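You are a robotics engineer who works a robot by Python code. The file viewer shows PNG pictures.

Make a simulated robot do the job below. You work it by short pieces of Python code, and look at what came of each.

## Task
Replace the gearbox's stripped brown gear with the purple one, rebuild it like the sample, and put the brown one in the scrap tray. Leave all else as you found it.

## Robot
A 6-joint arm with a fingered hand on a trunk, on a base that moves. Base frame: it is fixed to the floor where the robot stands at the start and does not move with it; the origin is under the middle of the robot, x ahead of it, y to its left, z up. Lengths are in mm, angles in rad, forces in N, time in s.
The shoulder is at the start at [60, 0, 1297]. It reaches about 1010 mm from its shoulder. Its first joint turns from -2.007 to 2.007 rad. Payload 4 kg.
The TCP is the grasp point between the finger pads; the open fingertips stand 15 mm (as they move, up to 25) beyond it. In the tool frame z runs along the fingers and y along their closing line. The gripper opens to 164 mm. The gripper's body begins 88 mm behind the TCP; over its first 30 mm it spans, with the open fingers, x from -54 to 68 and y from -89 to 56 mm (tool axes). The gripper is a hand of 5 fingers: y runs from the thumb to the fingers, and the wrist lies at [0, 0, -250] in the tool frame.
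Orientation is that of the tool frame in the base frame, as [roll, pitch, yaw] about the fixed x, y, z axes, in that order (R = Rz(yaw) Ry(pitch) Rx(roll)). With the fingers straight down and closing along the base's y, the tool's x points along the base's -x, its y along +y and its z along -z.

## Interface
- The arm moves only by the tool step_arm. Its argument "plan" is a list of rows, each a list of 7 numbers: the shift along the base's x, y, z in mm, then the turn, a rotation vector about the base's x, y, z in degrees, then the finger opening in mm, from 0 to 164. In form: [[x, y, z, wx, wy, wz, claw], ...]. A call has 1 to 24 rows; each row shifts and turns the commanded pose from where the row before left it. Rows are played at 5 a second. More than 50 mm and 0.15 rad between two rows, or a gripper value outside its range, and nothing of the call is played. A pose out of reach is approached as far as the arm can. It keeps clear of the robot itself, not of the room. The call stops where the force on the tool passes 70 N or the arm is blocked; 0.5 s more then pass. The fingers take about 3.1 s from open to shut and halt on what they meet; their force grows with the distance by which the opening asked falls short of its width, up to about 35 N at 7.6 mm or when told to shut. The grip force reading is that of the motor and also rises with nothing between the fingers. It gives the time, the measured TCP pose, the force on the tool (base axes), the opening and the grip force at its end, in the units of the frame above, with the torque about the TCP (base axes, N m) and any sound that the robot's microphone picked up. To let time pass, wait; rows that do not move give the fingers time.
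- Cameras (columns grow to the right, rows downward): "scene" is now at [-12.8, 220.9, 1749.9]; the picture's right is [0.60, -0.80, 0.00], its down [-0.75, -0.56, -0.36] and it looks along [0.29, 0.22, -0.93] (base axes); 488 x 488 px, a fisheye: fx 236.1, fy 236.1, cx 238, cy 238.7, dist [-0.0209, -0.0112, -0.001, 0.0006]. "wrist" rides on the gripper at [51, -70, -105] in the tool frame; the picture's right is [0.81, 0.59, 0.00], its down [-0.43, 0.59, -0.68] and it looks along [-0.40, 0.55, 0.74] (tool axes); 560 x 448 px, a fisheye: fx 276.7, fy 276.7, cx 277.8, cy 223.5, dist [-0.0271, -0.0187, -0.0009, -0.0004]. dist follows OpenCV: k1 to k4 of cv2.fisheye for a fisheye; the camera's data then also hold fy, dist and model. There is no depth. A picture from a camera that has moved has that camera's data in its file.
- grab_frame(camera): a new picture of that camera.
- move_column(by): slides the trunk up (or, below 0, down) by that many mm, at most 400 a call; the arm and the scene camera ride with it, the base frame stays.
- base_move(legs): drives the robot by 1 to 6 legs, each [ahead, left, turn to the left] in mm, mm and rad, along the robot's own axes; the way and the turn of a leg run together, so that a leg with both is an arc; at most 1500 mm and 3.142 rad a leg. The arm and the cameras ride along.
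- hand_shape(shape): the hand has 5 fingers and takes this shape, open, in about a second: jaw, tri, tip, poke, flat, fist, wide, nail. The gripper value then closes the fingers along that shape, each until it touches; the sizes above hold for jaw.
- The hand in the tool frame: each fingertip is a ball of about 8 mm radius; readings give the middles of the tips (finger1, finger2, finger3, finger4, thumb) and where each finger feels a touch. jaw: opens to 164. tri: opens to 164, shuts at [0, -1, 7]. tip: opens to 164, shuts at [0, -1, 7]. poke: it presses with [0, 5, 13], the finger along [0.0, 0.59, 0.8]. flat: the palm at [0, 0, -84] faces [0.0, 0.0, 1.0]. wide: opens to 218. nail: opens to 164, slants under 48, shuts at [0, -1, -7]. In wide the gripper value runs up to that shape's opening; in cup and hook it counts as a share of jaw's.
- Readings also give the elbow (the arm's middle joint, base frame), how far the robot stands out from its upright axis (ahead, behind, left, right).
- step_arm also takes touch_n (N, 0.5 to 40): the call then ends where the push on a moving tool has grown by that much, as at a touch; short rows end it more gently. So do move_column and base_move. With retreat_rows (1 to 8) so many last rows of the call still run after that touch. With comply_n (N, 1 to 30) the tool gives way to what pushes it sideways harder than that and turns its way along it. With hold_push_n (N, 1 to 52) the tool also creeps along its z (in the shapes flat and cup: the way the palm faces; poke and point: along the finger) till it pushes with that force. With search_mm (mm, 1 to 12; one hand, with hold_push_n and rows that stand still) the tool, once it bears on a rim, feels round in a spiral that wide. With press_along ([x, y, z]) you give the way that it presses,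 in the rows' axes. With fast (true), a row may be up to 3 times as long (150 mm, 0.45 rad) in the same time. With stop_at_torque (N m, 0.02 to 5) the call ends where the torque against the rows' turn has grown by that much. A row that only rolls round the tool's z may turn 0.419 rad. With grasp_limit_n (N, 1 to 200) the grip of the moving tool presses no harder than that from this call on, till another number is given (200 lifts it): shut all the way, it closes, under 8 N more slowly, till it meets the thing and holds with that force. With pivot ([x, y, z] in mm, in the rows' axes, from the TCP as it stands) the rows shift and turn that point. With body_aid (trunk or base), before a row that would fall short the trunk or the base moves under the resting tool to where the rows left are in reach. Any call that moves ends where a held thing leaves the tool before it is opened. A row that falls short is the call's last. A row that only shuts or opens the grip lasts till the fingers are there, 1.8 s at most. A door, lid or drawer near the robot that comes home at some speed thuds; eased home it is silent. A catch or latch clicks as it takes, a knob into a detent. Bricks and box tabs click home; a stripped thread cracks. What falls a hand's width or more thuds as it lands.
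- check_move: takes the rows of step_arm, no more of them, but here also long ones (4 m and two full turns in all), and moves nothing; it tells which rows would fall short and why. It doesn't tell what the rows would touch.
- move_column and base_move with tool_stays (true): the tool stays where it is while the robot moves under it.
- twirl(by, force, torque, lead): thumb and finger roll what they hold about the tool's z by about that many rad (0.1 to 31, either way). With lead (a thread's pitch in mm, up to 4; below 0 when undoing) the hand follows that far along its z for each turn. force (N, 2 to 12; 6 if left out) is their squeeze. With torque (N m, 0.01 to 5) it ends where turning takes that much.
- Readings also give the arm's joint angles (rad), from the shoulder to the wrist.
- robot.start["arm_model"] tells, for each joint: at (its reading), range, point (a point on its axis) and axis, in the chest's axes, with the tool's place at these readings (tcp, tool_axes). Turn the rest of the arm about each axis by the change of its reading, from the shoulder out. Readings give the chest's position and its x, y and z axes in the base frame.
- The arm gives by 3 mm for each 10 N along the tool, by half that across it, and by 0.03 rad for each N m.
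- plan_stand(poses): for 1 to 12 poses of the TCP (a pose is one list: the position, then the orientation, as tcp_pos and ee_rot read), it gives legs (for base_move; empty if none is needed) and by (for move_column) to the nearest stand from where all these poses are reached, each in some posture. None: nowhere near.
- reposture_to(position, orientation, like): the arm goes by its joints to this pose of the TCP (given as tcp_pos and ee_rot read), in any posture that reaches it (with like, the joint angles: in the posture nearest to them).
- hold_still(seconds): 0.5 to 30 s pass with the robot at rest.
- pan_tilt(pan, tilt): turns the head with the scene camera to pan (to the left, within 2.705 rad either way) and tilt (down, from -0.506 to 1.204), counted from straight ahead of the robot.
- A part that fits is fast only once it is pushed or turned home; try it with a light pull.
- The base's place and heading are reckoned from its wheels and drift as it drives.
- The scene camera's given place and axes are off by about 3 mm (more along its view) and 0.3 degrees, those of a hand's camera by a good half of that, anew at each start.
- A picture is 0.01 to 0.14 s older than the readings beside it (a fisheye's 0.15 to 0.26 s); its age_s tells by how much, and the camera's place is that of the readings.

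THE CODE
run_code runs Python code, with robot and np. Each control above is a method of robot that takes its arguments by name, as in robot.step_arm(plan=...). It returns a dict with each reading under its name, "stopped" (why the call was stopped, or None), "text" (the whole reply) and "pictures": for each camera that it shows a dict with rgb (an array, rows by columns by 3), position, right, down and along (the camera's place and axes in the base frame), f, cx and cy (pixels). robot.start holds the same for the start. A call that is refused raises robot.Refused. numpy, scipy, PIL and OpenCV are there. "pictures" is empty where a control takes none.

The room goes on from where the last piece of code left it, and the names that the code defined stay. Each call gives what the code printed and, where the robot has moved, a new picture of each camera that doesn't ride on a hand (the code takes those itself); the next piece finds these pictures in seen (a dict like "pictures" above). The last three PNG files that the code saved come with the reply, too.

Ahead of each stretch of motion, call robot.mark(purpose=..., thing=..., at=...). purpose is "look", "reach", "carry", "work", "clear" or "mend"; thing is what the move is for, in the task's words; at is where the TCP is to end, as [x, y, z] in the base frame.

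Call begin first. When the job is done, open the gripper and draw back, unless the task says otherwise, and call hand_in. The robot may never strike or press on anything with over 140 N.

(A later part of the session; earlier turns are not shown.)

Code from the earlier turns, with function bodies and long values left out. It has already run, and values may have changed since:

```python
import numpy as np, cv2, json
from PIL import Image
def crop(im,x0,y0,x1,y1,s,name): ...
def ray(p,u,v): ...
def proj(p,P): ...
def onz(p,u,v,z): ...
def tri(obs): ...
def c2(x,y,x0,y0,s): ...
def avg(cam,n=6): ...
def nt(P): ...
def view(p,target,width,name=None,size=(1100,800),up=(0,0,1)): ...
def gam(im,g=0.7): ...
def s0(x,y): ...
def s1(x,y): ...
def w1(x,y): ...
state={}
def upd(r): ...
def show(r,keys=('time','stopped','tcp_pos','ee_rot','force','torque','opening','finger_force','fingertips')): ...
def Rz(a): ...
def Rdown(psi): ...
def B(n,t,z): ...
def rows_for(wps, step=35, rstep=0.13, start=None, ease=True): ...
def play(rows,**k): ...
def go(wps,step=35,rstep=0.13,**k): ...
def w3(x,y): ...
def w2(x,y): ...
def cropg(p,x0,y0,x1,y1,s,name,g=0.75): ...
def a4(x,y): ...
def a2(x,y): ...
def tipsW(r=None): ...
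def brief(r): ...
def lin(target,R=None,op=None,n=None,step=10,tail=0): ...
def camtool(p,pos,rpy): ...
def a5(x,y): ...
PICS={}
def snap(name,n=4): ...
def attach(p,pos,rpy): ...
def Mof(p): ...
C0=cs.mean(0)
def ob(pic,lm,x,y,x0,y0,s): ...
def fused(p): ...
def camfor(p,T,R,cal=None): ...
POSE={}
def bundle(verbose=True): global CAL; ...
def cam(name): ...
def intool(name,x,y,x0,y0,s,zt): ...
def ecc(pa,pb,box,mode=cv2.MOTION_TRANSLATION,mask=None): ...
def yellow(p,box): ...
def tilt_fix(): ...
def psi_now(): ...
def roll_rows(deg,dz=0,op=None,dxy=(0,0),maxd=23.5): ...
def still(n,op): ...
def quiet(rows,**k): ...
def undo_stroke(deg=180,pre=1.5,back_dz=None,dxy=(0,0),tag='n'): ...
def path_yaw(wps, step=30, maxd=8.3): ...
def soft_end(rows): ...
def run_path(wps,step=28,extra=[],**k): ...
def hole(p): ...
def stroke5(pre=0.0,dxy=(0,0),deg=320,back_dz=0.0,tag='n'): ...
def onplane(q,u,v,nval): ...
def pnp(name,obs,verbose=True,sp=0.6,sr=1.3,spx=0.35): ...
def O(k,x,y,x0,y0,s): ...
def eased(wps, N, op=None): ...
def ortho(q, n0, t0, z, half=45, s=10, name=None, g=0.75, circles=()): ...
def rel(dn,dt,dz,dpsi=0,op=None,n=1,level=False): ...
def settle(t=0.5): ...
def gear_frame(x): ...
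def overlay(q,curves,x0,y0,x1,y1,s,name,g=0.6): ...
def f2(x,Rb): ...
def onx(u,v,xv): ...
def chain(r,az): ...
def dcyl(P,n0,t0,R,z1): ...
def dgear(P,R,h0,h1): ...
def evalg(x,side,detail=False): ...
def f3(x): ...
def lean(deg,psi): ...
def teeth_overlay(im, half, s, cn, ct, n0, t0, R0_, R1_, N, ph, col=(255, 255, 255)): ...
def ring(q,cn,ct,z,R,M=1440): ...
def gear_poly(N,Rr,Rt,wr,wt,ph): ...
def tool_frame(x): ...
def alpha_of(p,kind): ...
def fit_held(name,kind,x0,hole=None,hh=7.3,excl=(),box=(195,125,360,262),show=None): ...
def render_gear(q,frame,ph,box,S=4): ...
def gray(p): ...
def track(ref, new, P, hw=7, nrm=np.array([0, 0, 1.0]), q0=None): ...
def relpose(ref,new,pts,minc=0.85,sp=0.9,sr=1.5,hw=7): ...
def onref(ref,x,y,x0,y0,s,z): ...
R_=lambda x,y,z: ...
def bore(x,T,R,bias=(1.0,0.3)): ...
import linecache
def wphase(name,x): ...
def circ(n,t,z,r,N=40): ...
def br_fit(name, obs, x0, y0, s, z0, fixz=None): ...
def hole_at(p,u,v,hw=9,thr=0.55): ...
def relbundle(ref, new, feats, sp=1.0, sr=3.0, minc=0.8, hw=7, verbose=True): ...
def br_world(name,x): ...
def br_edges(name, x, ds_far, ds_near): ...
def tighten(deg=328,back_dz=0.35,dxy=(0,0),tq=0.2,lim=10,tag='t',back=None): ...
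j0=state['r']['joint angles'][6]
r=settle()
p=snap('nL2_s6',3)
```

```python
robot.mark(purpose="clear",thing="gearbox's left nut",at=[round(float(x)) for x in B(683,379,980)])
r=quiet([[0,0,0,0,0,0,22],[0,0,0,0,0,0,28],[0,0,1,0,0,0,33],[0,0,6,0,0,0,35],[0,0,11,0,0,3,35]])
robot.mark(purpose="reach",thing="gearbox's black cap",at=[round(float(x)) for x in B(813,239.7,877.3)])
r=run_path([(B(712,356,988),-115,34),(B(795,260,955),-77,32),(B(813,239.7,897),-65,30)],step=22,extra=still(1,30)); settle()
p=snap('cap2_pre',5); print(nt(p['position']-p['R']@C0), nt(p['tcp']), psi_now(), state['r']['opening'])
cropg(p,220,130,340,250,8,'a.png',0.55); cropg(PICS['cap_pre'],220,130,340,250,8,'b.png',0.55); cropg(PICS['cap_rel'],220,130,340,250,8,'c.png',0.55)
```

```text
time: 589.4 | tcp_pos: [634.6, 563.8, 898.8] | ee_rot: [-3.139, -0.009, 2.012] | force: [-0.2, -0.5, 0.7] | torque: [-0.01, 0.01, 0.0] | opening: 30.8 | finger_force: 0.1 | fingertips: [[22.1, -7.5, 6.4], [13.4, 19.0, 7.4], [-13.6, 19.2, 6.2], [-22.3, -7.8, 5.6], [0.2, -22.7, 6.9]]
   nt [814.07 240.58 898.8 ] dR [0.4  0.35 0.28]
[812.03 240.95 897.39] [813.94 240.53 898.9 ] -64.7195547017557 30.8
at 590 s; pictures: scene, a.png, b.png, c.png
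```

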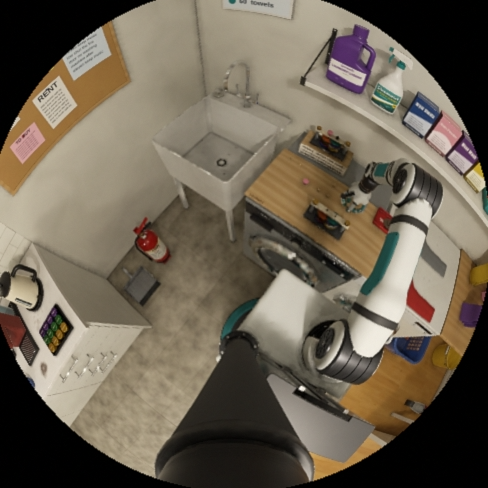

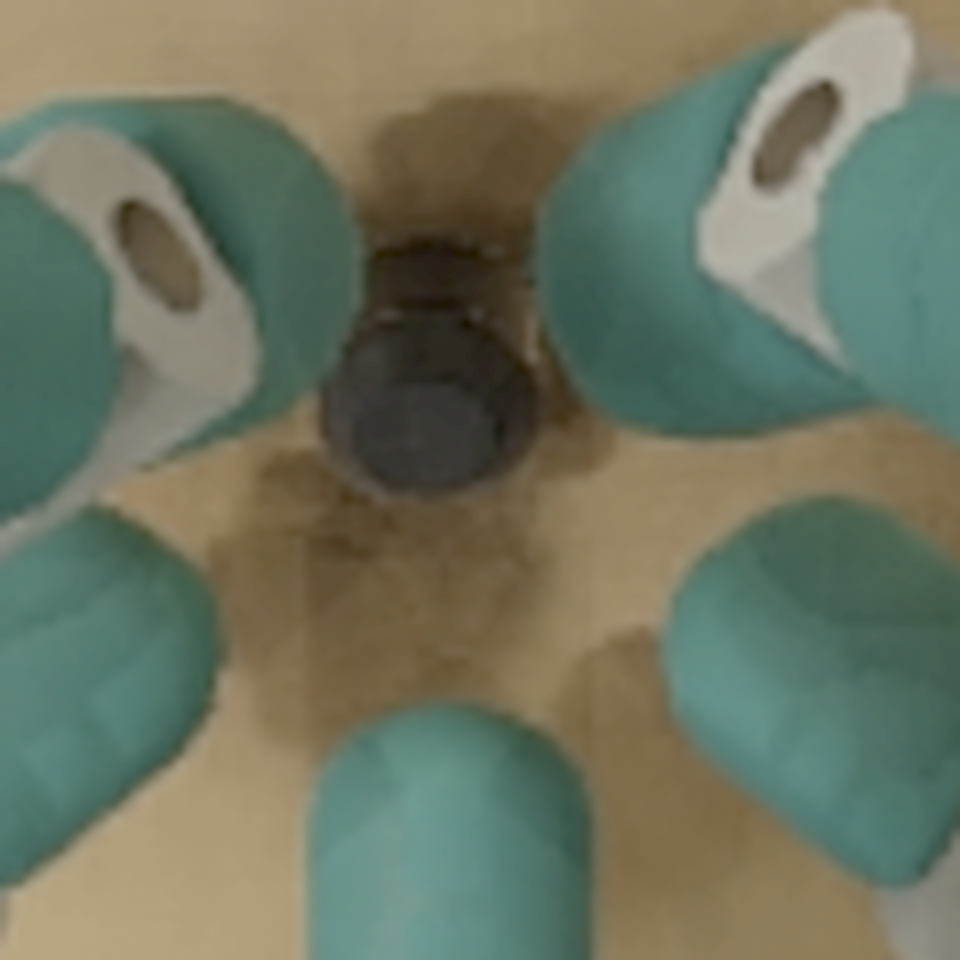

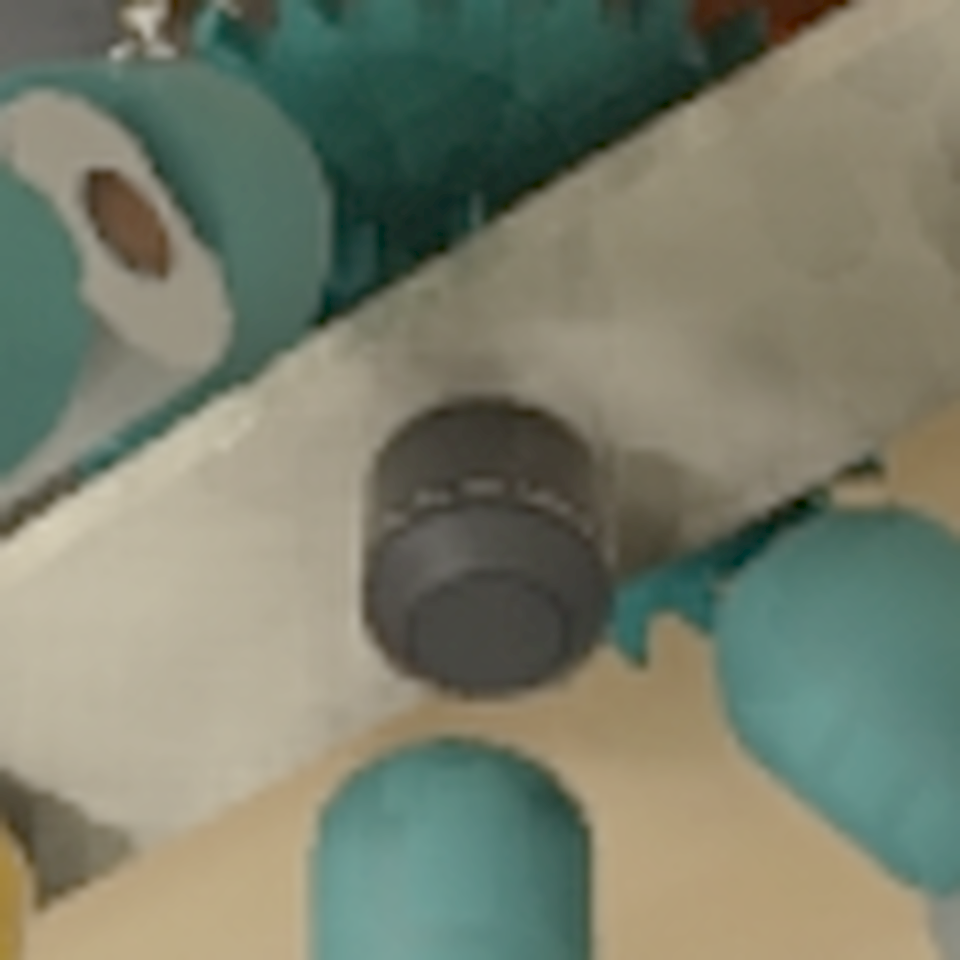

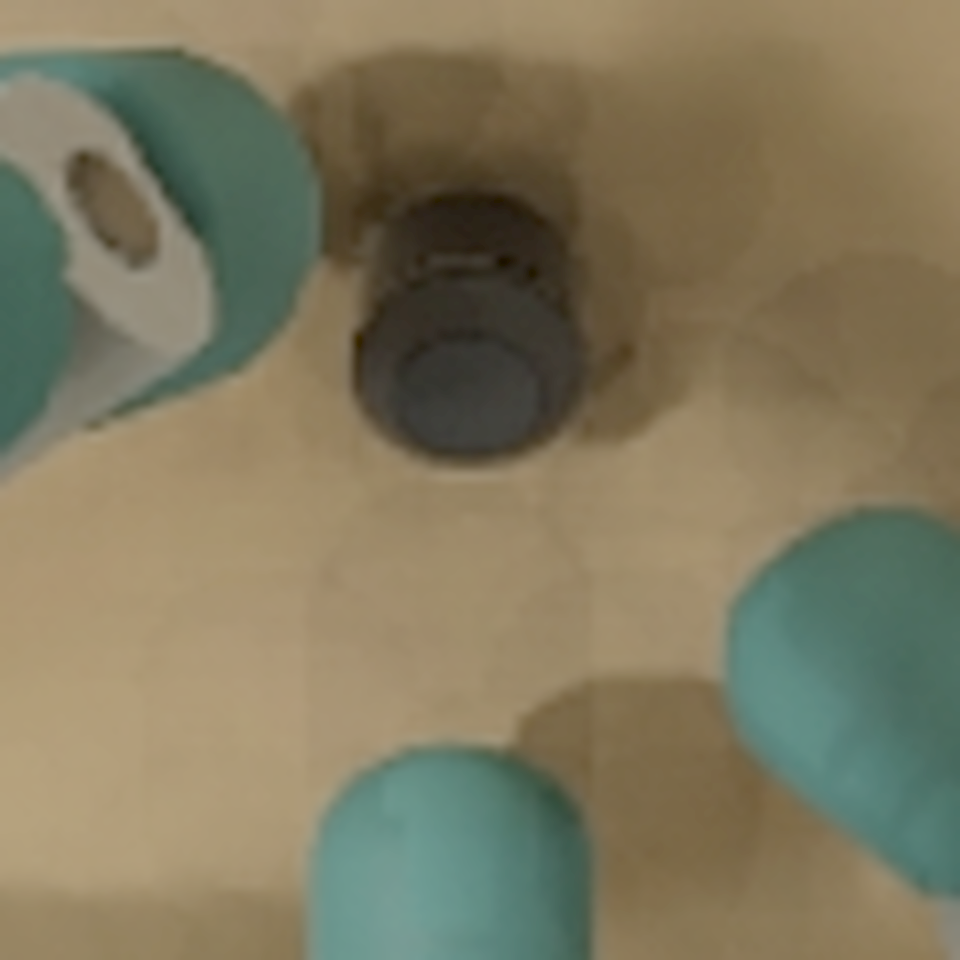

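```python
zt=22.6
h=intool('cap2_pre',424,436,220,130,8,zt); dW=nt(state['R']@np.array([h[0]+0.2,h[1]-0.2,0])); print(h,dW,tilt_fix())
dz=-(zt-1.3)
r=quiet(rel(dW[0]*0.75,dW[1]*0.75,dz*0.6,0,28)+rel(0,0,dz*0.26,0,26)+rel(0,0,dz*0.14,0,25,level=False),touch_n=2.5); print(r['stopped'],nt(state['pos']),r['fingertips'])
r=play([[0,0,0,0,0,0,21]]+still(4,0),grasp_limit_n=14); settle()
p=snap('cap2_grip',4); print(nt(fused(p)[0]))
cropg(p,220,130,340,250,8,'a.png',0.55); cropg(PICS['cap_up'],220,130,340,250,8,'b.png',0.55)
```

```text
[-3.2  1.2 22.6] [ 1.01 -3.   -0.03] [-0.4  -0.35 -0.  ]
stopped in row 3: the force on the tool changed by as much as was asked; the commanded pose now lies on the row's line, as far along as the tool got [813.46 238.1  877.7 ] [[18.8, -6.0, 7.0], [12.1, 16.3, 7.8], [-11.8, 17.1, 6.0], [-20.3, -7.2, 6.7], [0.3, -19.9, 7.3]]
time: 593.2 | tcp_pos: [635.0, 561.2, 877.5] | ee_rot: [-3.139, -0.009, 2.012] | force: [-0.3, -0.6, -0.1] | mean force: [-0.02, -0.02, -0.13] | torque: [-0.01, -0.01, 0.03] | opening: 22.5 | finger_force: 14.2 | fingertips: [[12.8, -3.7, 3.3], [7.0, 10.0, 2.9], [-7.3, 10.2, 3.8], [-13.0, -4.1, 4.0], [-0.5, -15.2, 3.8]] | touch: [[7.3, -2.9, 3.1], [5.0, 6.1, 2.6], [-5.1, 5.7, 3.4], [-8.4, -3.6, 3.3], [-0.3, -9.1, 4.1]]
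   nt [813.33 238.05 877.5 ] dR [0.4  0.35 0.28]
[813.14 238.53 877.74]
at 594 s; pictures: scene, a.png, b.png
```

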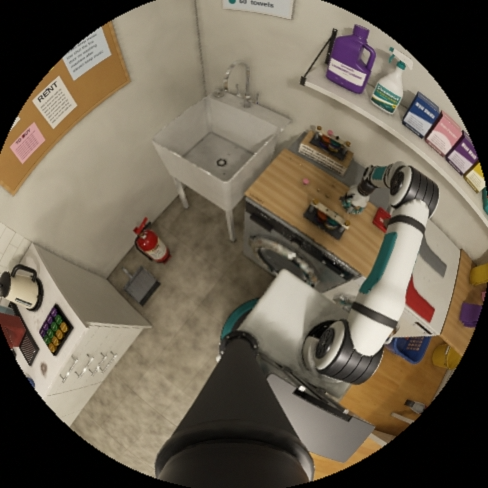

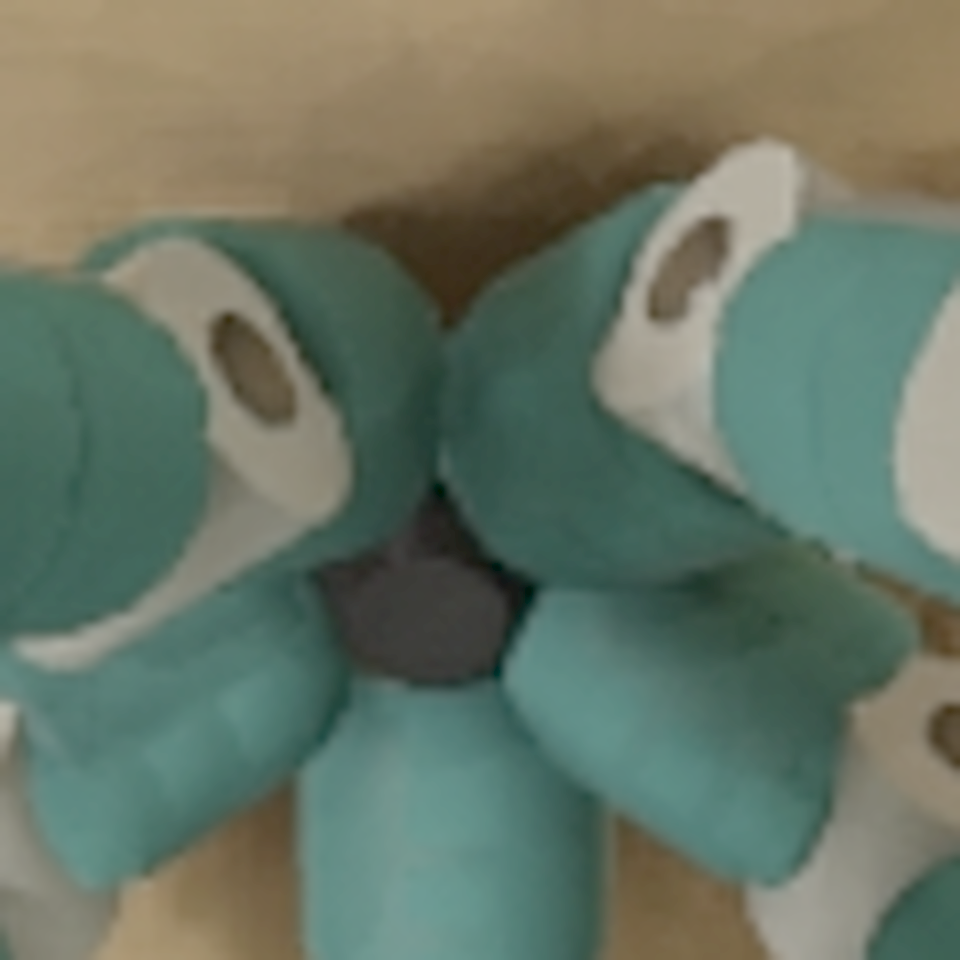

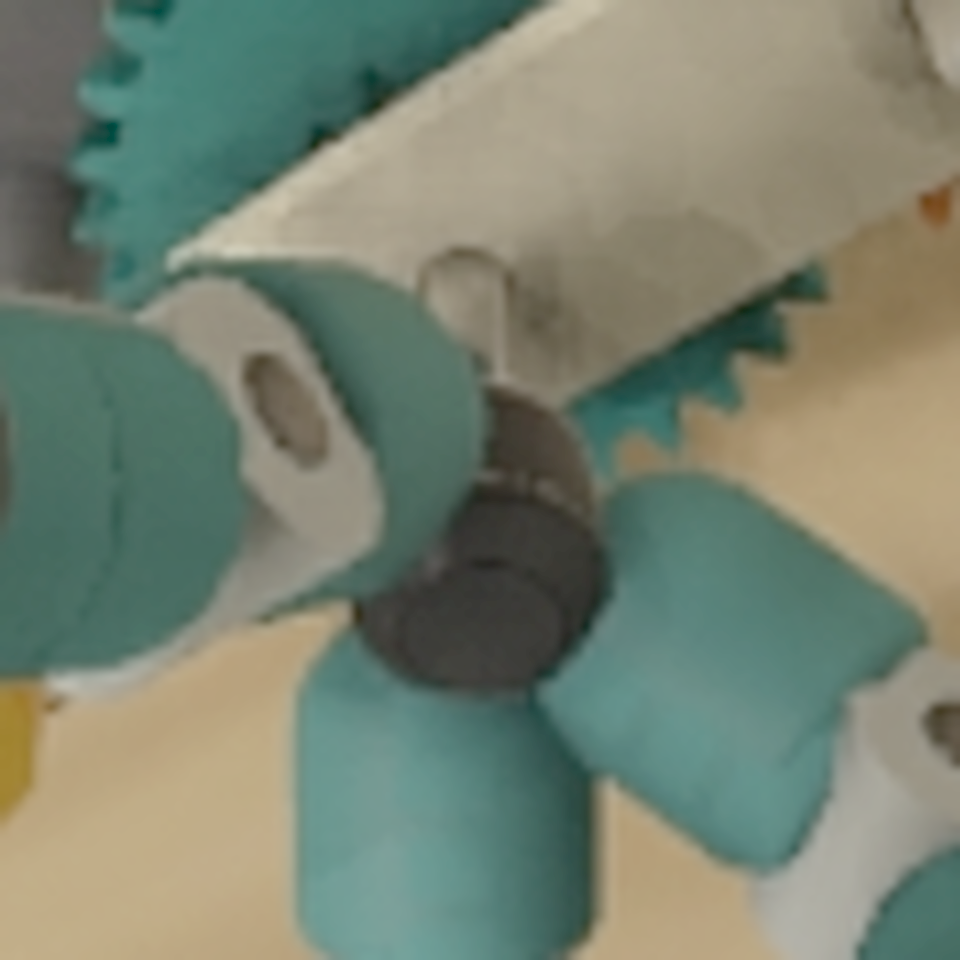

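```python
robot.mark(purpose="carry",thing="gearbox's black cap",at=[round(float(x)) for x in B(682,279.8,960.5)])
c=nt(state['pos']); ps=psi_now()
r=quiet([[0,0,3,0,0,0,0],[0,0,7,0,0,0,0],[0,0,10,0,0,0,0]])
p=snap('cap2_up',2); cropg(p,220,130,340,250,5,'c.png',0.55); print(r['opening'],r['finger_force'],r['fingertips'],r['stopped'])
if r['opening']>15 and not r['stopped']:
    rows=eased([(B(803,243,945),ps,0),(B(750,260,988),ps,0),(B(690,277.5,990),ps,0),(B(682.6,280,977),ps,0)],13)
    w=tilt_fix()
    for r_ in rows: r_[3]+=w[0]*0.6/len(rows); r_[4]+=w[1]*0.6/len(rows)
    r=play(rows); settle()
    p=snap('cap2_hover',6); print(nt(p['position']-p['R']@C0), nt(p['tcp']), psi_now())
    Image.fromarray(cv2.resize(gam(p['rgb'],0.75),None,fx=2,fy=2,interpolation=cv2.INTER_LANCZOS4)).save('a.png')
    Image.fromarray(cv2.resize(gam(PICS['cap_up']['rgb'],0.75),None,fx=2,fy=2,interpolation=cv2.INTER_LANCZOS4)).save('b.png')
    cropg(p,220,130,340,250,8,'c.png',0.55)
```

```text
22.3 13.5 [[12.8, -3.7, 3.3], [6.2, 8.8, 2.7], [-6.9, 9.6, 4.0], [-12.8, -4.0, 2.8], [-0.5, -15.2, 3.8]] None
time: 597.6 | tcp_pos: [501.5, 545.1, 976.1] | ee_rot: [-3.135, -0.003, 2.012] | force: [-0.1, -0.7, 0.3] | torque: [-0.02, 0.01, -0.02] | opening: 22.2 | finger_force: 13.8 | fingertips: [[12.9, -4.0, 4.3], [6.2, 8.8, 2.7], [-8.5, 10.2, 3.5], [-11.3, -4.2, 3.4], [-0.5, -15.2, 3.8]] | touch: [[7.2, -1.7, 3.6], [4.5, 6.3, 3.7], [-4.6, 6.2, 3.4], [-7.2, -3.7, 3.1], [0.0, -8.2, 3.9]]
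   nt [685.64 280.23 976.1 ] dR [-0.    0.41  0.28]
[683.62 279.97 976.98] [685.56 280.05 976.6 ] -64.66359584016529
at 598 s; pictures: scene, a.png, b.png, c.png
```

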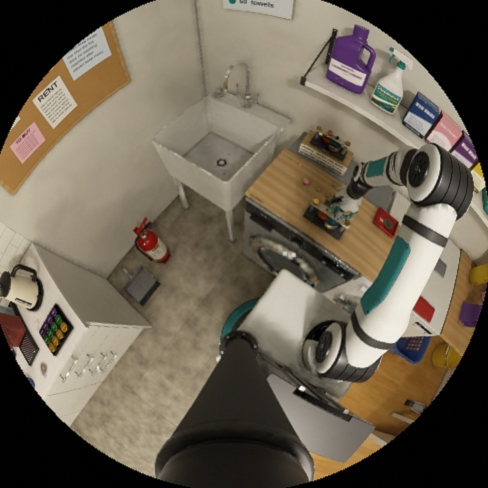

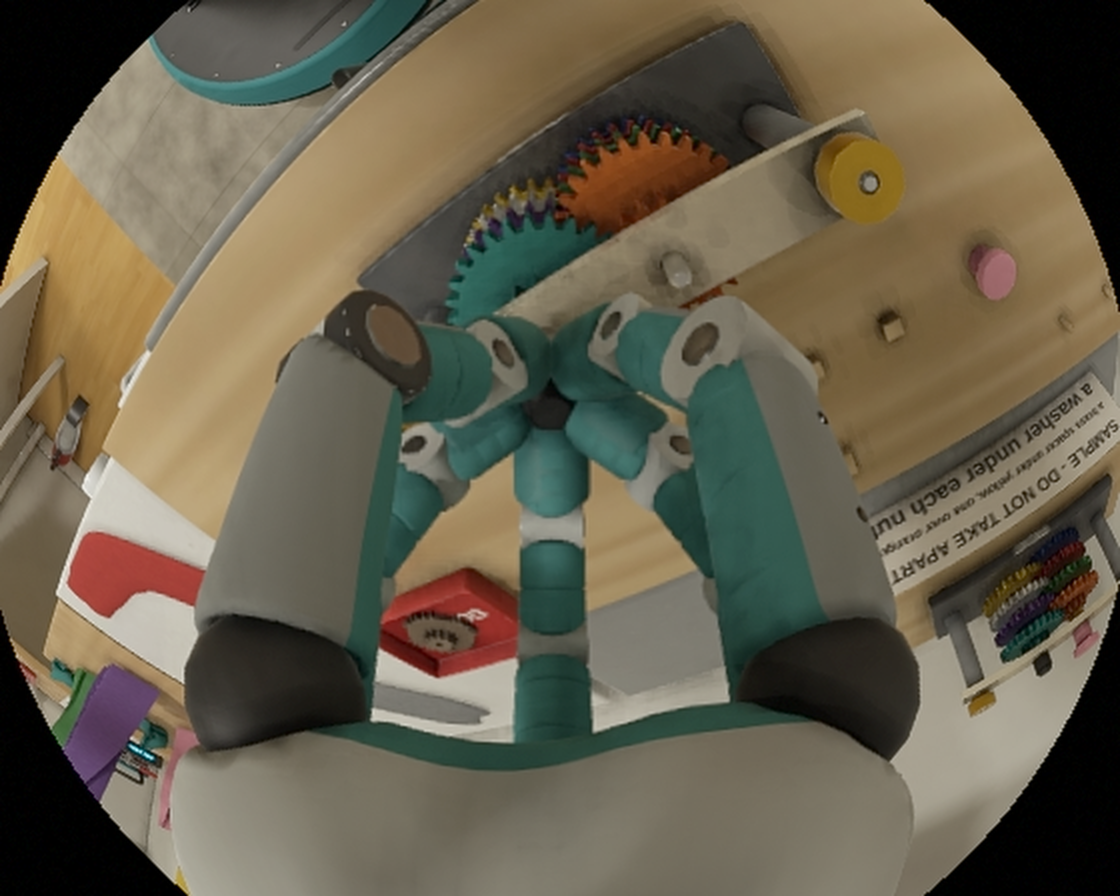

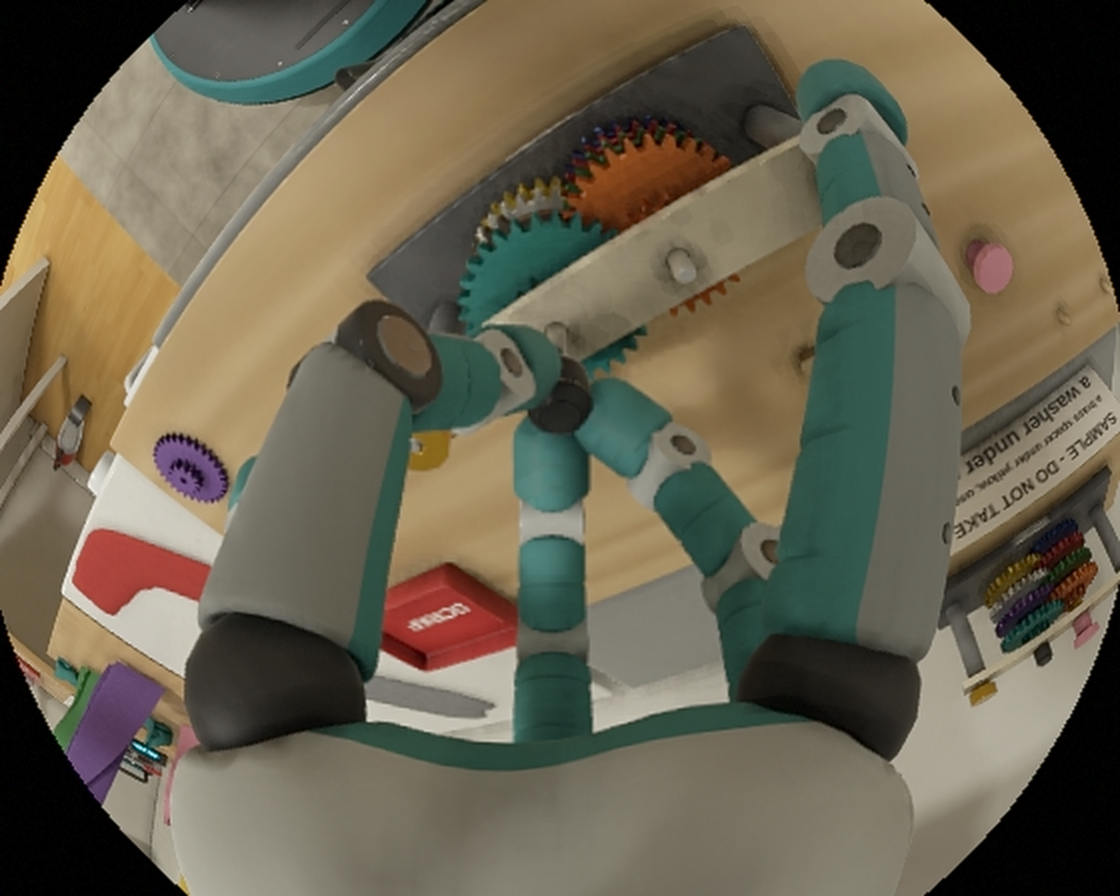

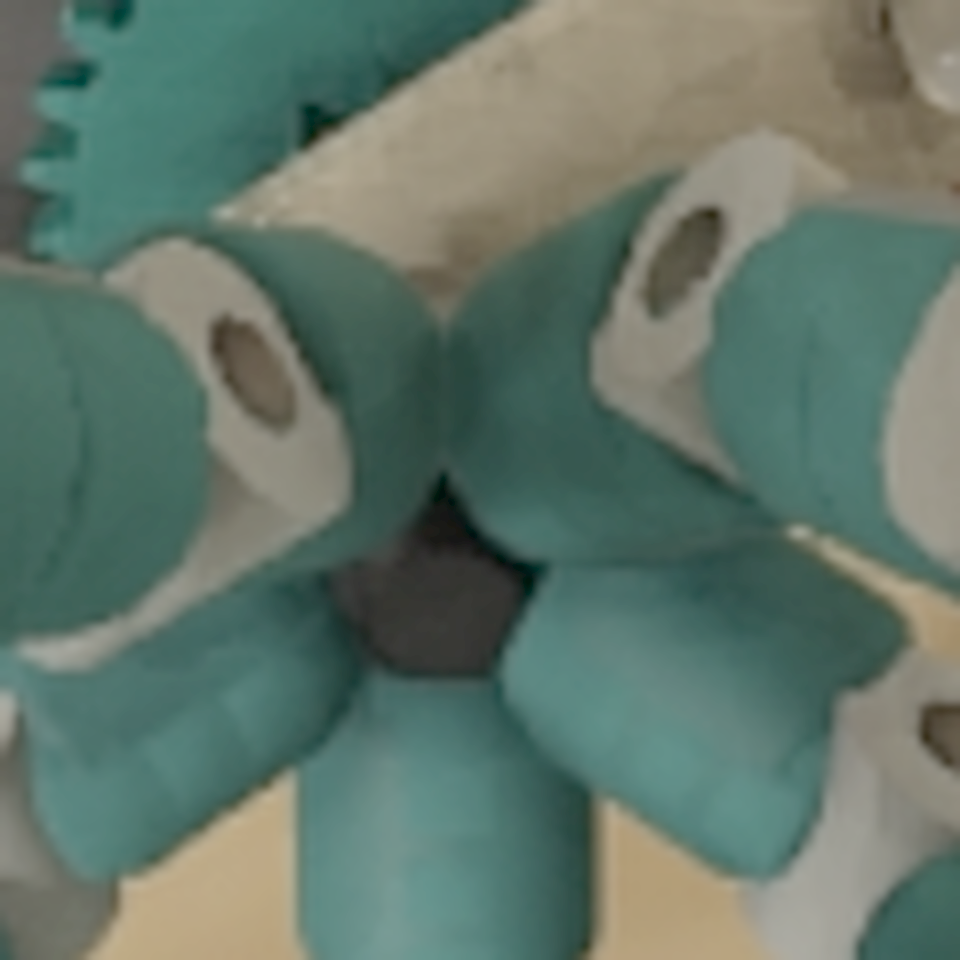

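```python
cropg(p,310,60,470,170,7,'a.png')
FC=[(u/2,v/2,z,sz) for u,v,z,sz in [(744,28,872,0.7),(369,275,872,0.7),(752,118,872,1),(683,272,955,1.5),(992,268,880,1.5),(1064,316,866,2),(1000,490,880,15),(1075,440,880,15),(1043,655,1010,30),(984,692,1010,30),(290,65,300,60),(345,75,400,150),(72,430,400,200),(60,360,400,200),(85,535,858,4),(110,610,858,4),(103,462,860,3),(145,750,860,60),(600,100,871,1),(560,118,871,1),(530,185,888,2)]]
POSE.pop('cap_up',None)
pnp('cap_up',[O('shL',684,273,0,0,2),O('baseFL',746,27,0,0,2),O('baseFR',369,275,0,0,2),O('knobP',993,269,0,0,2)])
qa=cam('cap_up'); print('right shaft foot',nt(onz(qa,*c2(467,293,220,130,8),944.3)),'left shaft',nt(onz(qa,*c2(684,273,0,0,2),956)))
T,R=relbundle('cap_up','cap2_hover',FC,minc=0.75,sp=1.2)
for zt in (1.5,2.2,3):
    b=intool('cap2_hover',432,612,220,130,8,zt); print(b,nt(T+R@b),nt(T+R@(b+[0,0,14])))
print(intool('cap2_grip',428,622,220,130,8,1.5))
T2,R2=pnp('cap2_hover',[O('shL',681,279,0,0,2),O('studL',870,183,0,0,2),O('baseFL',745,23,0,0,2),O('baseFR',360,279,0,0,2),O('knobP',995,273,0,0,2)],sp=1.0)
b=intool('cap2_hover',432,612,220,130,8,2.2); print('by landmarks',nt(T2+R2@(b+[0,0,14])))
```

```text
cap_up tcp [681.53 278.3  983.23] corr [-0.04  0.1   0.14 -1.12 -0.55  1.  ] res [ 0.6 -0.2 -2.9 -1.4  0.3  0.7 -0.2  1. ]
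right shaft foot [682.92 278.72 944.3 ] left shaft [681.36 321.71 956.  ]
cap2_hover tcp [684.52 279.85 977.11] corr [ 0.   -0.15  0.32 -3.57 10.88 -1.23] sd [0.12 0.12 0.18 0.44 0.83 0.35] res [ 0.2  0.5 -0.2  1.7  0.2  0.7 -0.6 -0.1  0.2 -0.4  0.2 -0.2  0.1 -0.1  0.1 -0.3  0.  -0.  -0.   0.   0.1 -0.5 -0.   1.3 -0.1  0.2 -0.1 -0.1 -0.1 -0.3 -0.1
 -0.2 -0.6  0.1  0.  -0.1 -7.1  4.5  0.2 -0.1  7.7 -2.3]
[-1.91  0.72  1.5 ] [685.23 277.94 975.61] [685.16 277.95 961.61]
[-2.26  1.17  2.2 ] [685.69 277.6  974.91] [685.61 277.6  960.91]
[-2.65  1.69  3.  ] [686.2  277.21 974.1 ] [686.13 277.21 960.1 ]
[-2.6   1.22  1.5 ]
cap2_hover tcp [683.56 279.38 977.52] corr [-0.66 -0.98  0.72 -0.32  0.35 -0.56] res [ 0.8 -0.4 -0.2  0.7 -2.3 -1.  -0.1 -0.1  0.1  0.8]
by landmarks [684.84 277.11 961.33]
at 598 s; pictures: a.png
```

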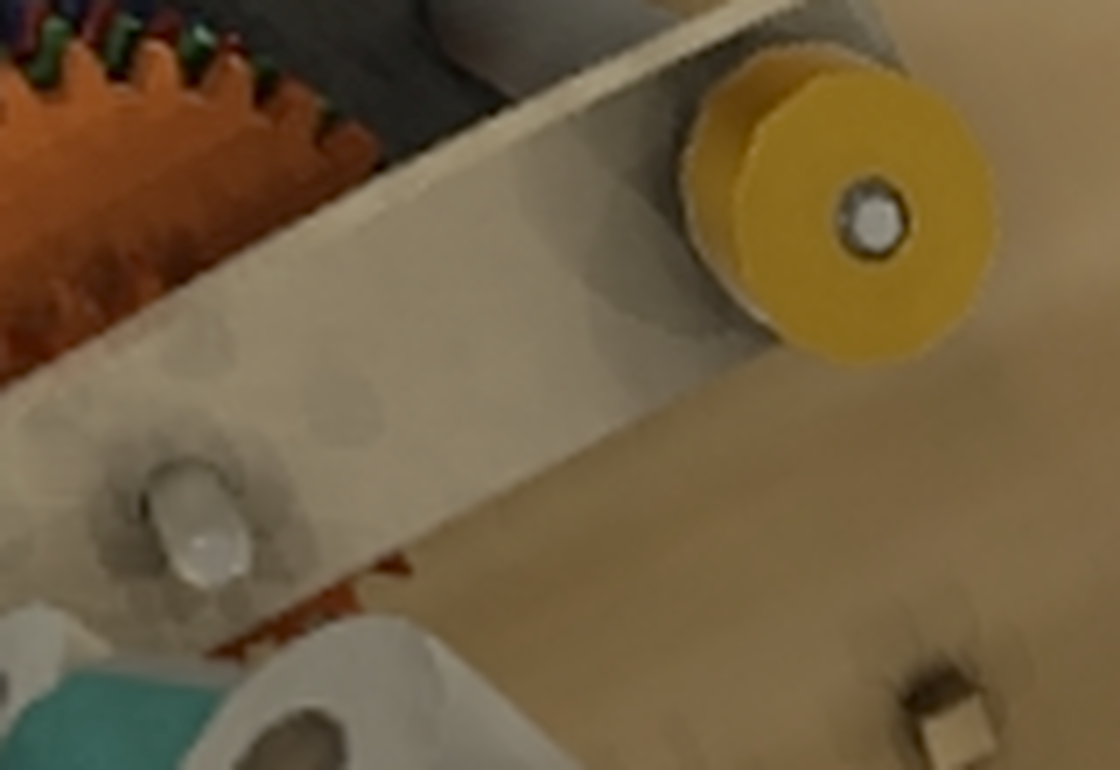

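```python
T2,R2=pnp('cap2_hover',[O('shL',217,555,310,60,7),O('studL',876,222,310,60,7),O('baseFR',360,279,0,0,2),O('knobP',995,273,0,0,2),O('cube1',950,735,310,60,7)],sp=0.8)
q=cam('cap2_hover')
sl=nt(onz(q,*c2(876,222,310,60,7),958.5)); sh=nt(onz(q,*c2(217,555,310,60,7),956)); print(sl,sh,np.linalg.norm((sl-sh)[:2]))
for zt in (-1.5,-0.5,0.5):
    b=intool('cap2_hover',432,612,220,130,8,zt); print(b,nt(T2+R2@(b+[0,0,14])))
cropg(p,255,150,300,225,14,'a.png',0.5)
overlay(q,[circ(681.9,279.8,944.3,3.6),circ(681.4,322.05,944.3,3.6),np.array([B(668.7,t_,944.3) for t_ in np.linspace(240,393,30)]),circ(681.9,279.8,930,32,90)],210,90,380,200,7,'b.png')
```

```text
cap2_hover tcp [683.89 279.43 977.2 ] corr [-0.39 -0.79  0.41 -0.01  0.71 -0.72] res [ 0.2 -0.1 -0.2  0.4 -0.6 -0.1  0.2  0.7  0.1 -1.2]
[681.24 379.67 958.5 ] [681.46 321.93 956.  ] 57.737657495390465
[-0.44 -1.23 -1.5 ] [682.74 278.97 964.7 ]
[-0.93 -0.58 -0.5 ] [683.39 278.49 963.7 ]
[-1.42  0.07  0.5 ] [684.05 278.   962.71]
at 598 s; pictures: a.png, b.png
```

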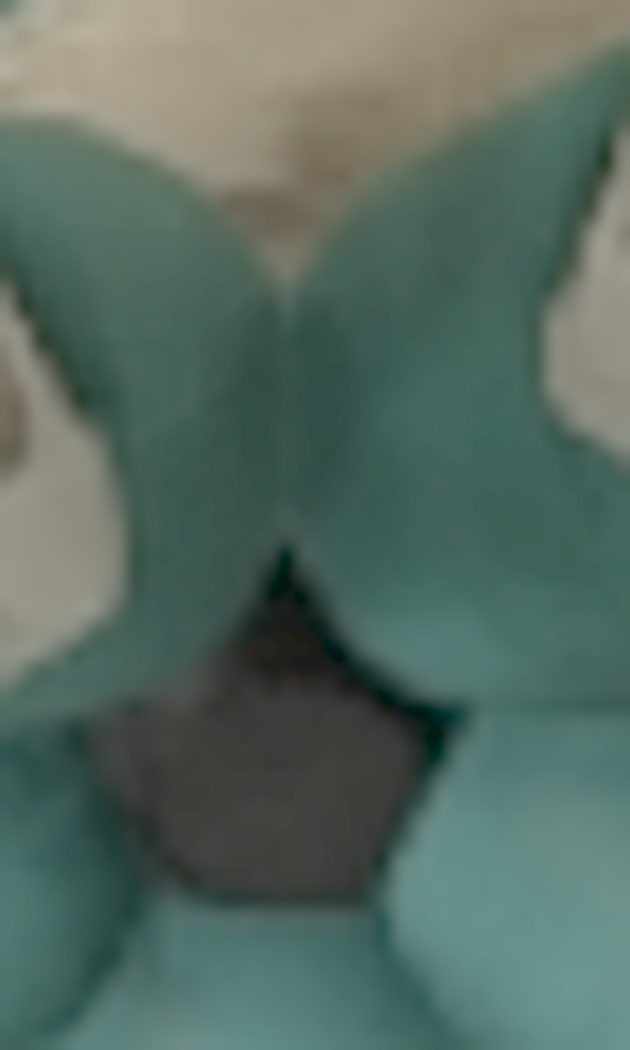

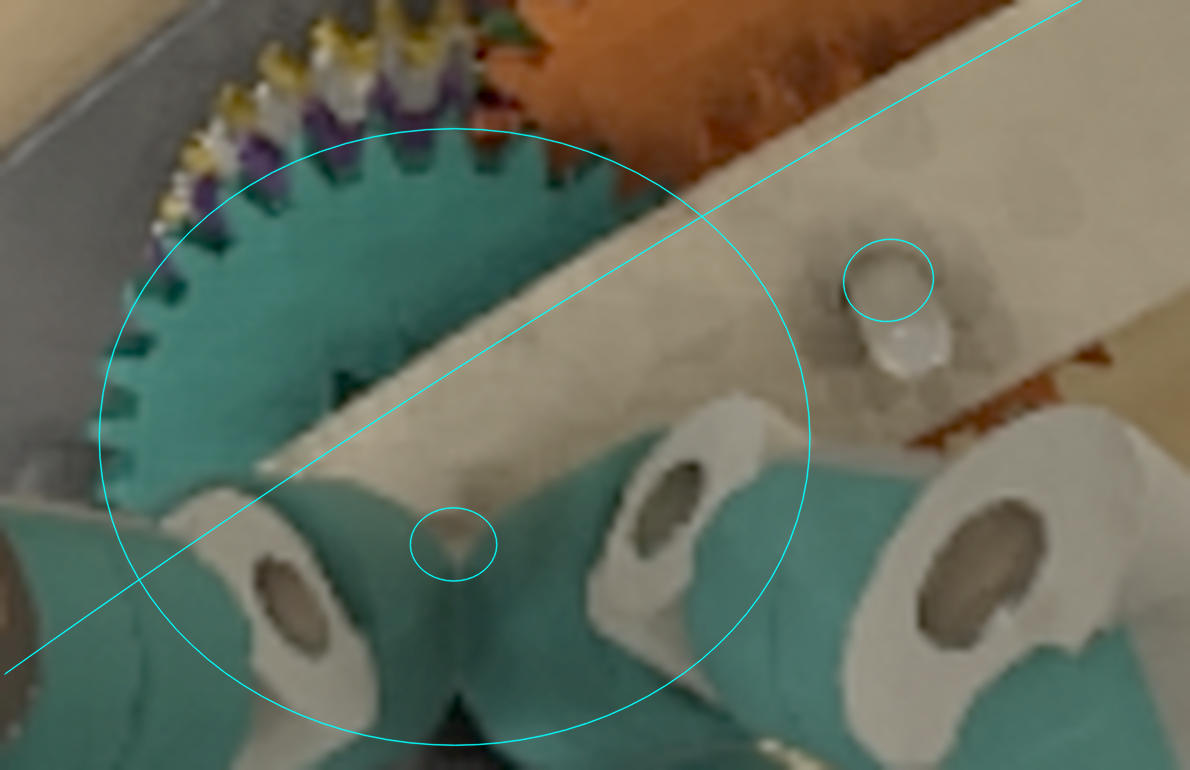

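```python
r=play(rel(-0.9,0.65,-4,op=0,n=2)+rel(0,0,-17,op=0,n=14),touch_n=3); settle()
p=snap('cap2_in',5); print(nt(state['pos']),nt(fused(p)[0]),nt(np.array(state['r']['mean force'])))
relbundle('cap2_hover','cap2_in',[(u/2,v/2,z,sz) for u,v,z,sz in [(744,24,872,0.7),(360,279,872,0.7),(750,118,872,1),(681,279,955,1.5),(870,183,958.3,0.7),(995,272,880,1.5),(891,325,868,2),(1000,490,880,15),(1075,440,880,15),(1043,662,1010,30),(290,65,300,60),(345,75,400,150),(72,430,400,200),(85,537,858,4),(103,462,860,3),(145,750,860,60),(600,100,871,1),(530,190,888,2),(455,290,930,1)]],minc=0.75,verbose=False); print(nt(POSE['cap2_in'][0]))
cropg(p,220,130,340,250,8,'a.png',0.55)
```

```text
time: 600.1 | tcp_pos: [500.6, 544.7, 969.8] | ee_rot: [3.136, -0.001, 2.011] | force: [-0.1, -0.1, 0.5] | torque: [-0.02, 0.0, 0.01] | opening: 22.7 | finger_force: 13.8 | fingertips: [[12.9, -4.0, 4.3], [6.2, 8.8, 2.7], [-6.5, 10.3, 2.7], [-12.4, -3.9, 3.0], [-0.5, -15.2, 3.8]] | touch: [[8.0, -2.3, 3.0], [5.1, 6.1, 4.0], [-5.3, 5.6, 3.0], [-7.2, -3.5, 2.6], [-0.4, -8.5, 4.0]] | stopped in row 7: the force on the tool changed by as much as was asked; the commanded pose now lies on the row's line, as far along as the tool got
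   nt [684.66 280.25 969.8 ] dR [ 0.19 -0.27  0.22]
[684.62 280.16 969.8 ] [683.96 280.56 969.66] [0.07 0.15 0.6 ]
[683.37 280.14 970.55]
at 601 s; pictures: scene, a.png
```

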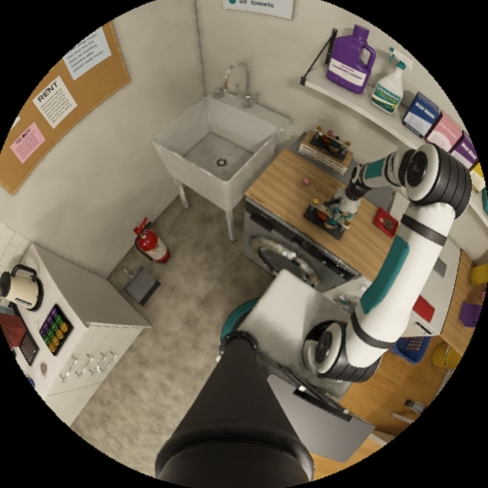

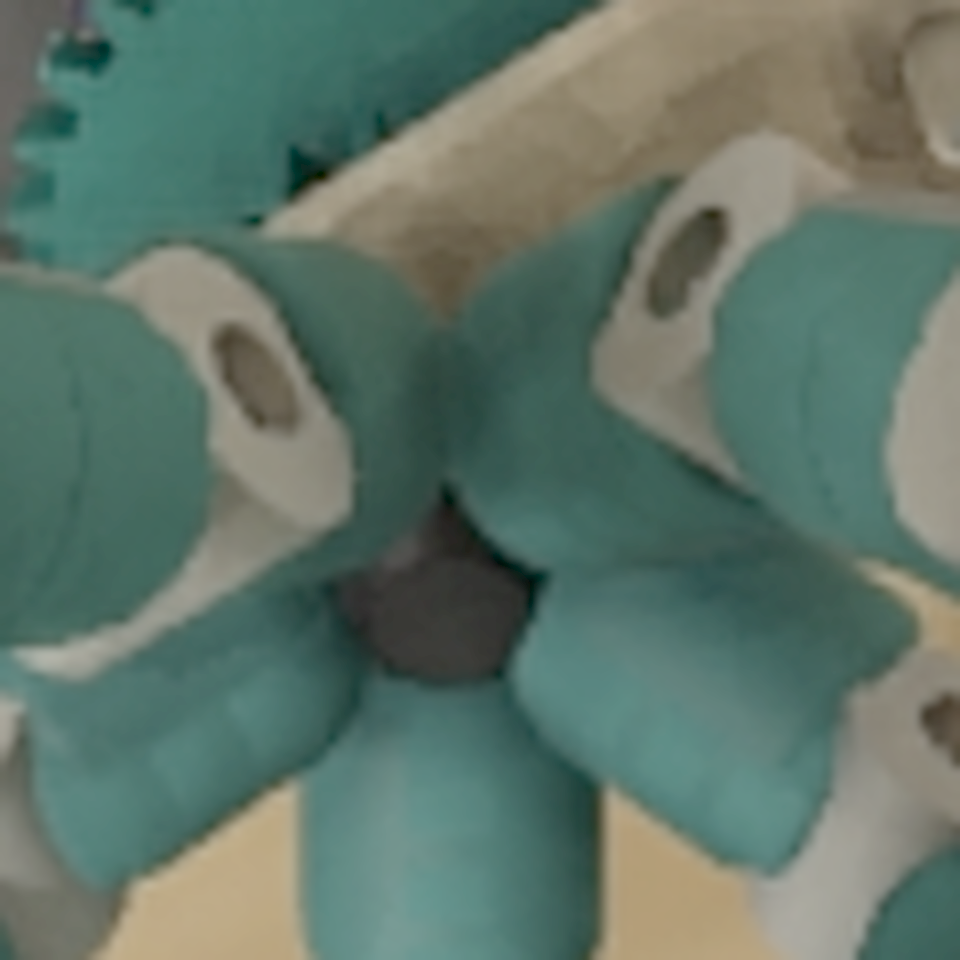

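```python
print(intool('cap2_in',443,618,220,130,8,0.3))
r=quiet(rel(-1.4,0,0.7,op=0)+still(1,0))
r=play(rel(0,0,-15,op=0,n=13),touch_n=3); settle()
p=snap('cap2_in2',5); print(nt(state['pos']),nt(fused(p)[0]),nt(np.array(state['r']['mean force'])))
FH=[(u/2,v/2,z,sz) for u,v,z,sz in [(744,24,872,0.7),(360,279,872,0.7),(750,118,872,1),(681,279,955,1.5),(870,183,958.3,0.7),(995,272,880,1.5),(891,325,868,2),(1000,490,880,15),(1075,440,880,15),(1043,662,1010,30),(290,65,300,60),(345,75,400,150),(72,430,400,200),(85,537,858,4),(103,462,860,3),(145,750,860,60),(600,100,871,1),(530,190,888,2),(455,290,930,1)]]
relbundle('cap2_hover','cap2_in2',FH,minc=0.75,verbose=False); print(nt(POSE['cap2_in2'][0]))
cropg(p,220,130,340,250,8,'a.png',0.55)
```

```text
[-1.06  0.73  0.3 ]
time: 603.7 | tcp_pos: [497.5, 544.3, 960.5] | ee_rot: [3.136, -0.001, 2.011] | force: [0.3, -2.7, 0.1] | torque: [0.0, -0.01, 0.02] | opening: 22.7 | finger_force: 14.6 | fingertips: [[12.9, -4.2, 3.1], [5.7, 9.3, 2.2], [-7.9, 10.3, 2.6], [-12.5, -5.3, 3.1], [-0.5, -15.2, 3.8]] | touch: [[7.2, -2.6, 3.8], [5.2, 6.4, 3.7], [-4.8, 6.4, 3.0], [-7.6, -3.2, 2.8], [0.4, -8.1, 4.3]] | stopped in row 10: the force on the tool changed by as much as was asked; the commanded pose now lies on the row's line, as far along as the tool got
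   nt [681.68 281.2  960.5 ] dR [ 0.19 -0.27  0.22]
[681.68 281.2  960.6 ] [681.39 280.95 960.78] [-1.33 -1.76  0.79]
[681.91 280.3  960.9 ]
at 604 s; pictures: scene, a.png
```

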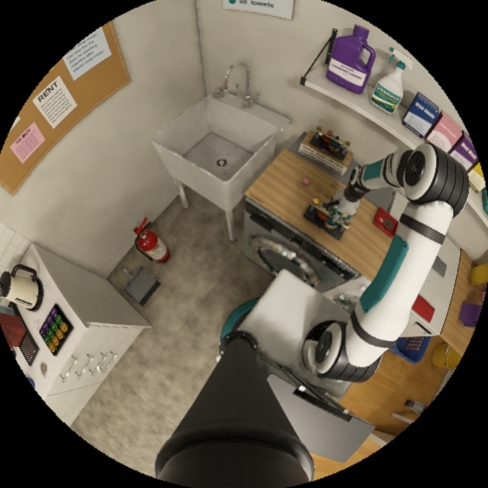

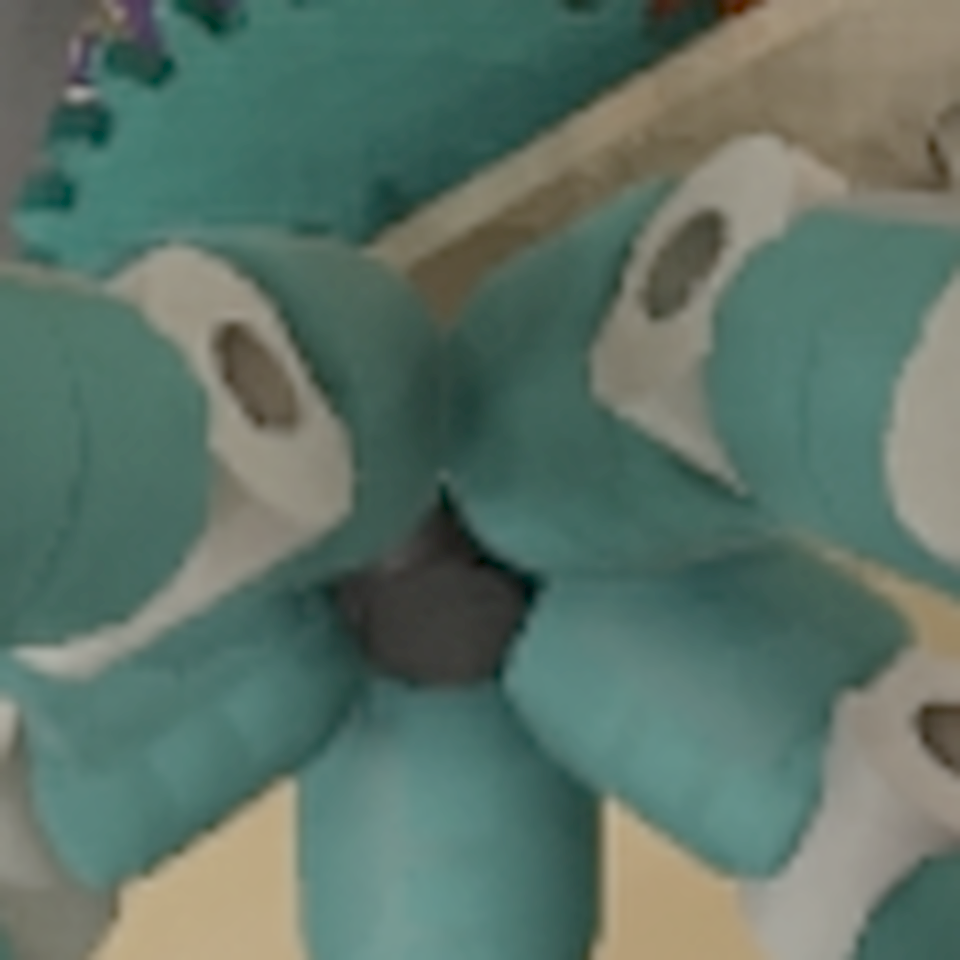

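```python
robot.mark(purpose="work",thing="gearbox's black cap",at=[round(float(x)) for x in B(681.6,280,958)])
r=play(rel(-0.3,-0.4,-0.6,op=0)+rel(0,0,-7.2,op=0,n=9),touch_n=15,grasp_limit_n=22)
p=snap('cap2_press',4); print(nt(state['pos']),nt(fused(p)[0]))
relbundle('cap2_hover','cap2_press',FH,minc=0.75,verbose=False); print(nt(POSE['cap2_press'][0]))
cropg(p,220,130,340,250,8,'a.png',0.55)
```

```text
time: 606.5 | tcp_pos: [497.9, 542.9, 958.0] | ee_rot: [3.136, 0.001, 2.013] | force: [-0.4, -2.7, 13.0] | torque: [-0.01, 0.02, 0.05] | opening: 22.9 | finger_force: 22.1 | fingertips: [[11.8, -3.8, 2.6], [5.7, 9.3, 2.2], [-6.7, 10.3, 1.7], [-12.1, -5.6, 3.6], [-0.5, -12.9, 3.3]] | touch: [[7.8, -3.5, 2.2], [4.2, 6.2, 3.8], [-4.7, 5.5, 2.7], [-7.4, -2.2, 1.4], [0.7, -9.1, 3.0]] | heard: snap
   nt [681.45 279.77 958.  ] dR [ 0.08 -0.31  0.34]
[681.45 279.77 958.  ] [681.28 280.19 957.9 ]
[681.75 279.97 957.59]
at 607 s; pictures: scene, a.png
```

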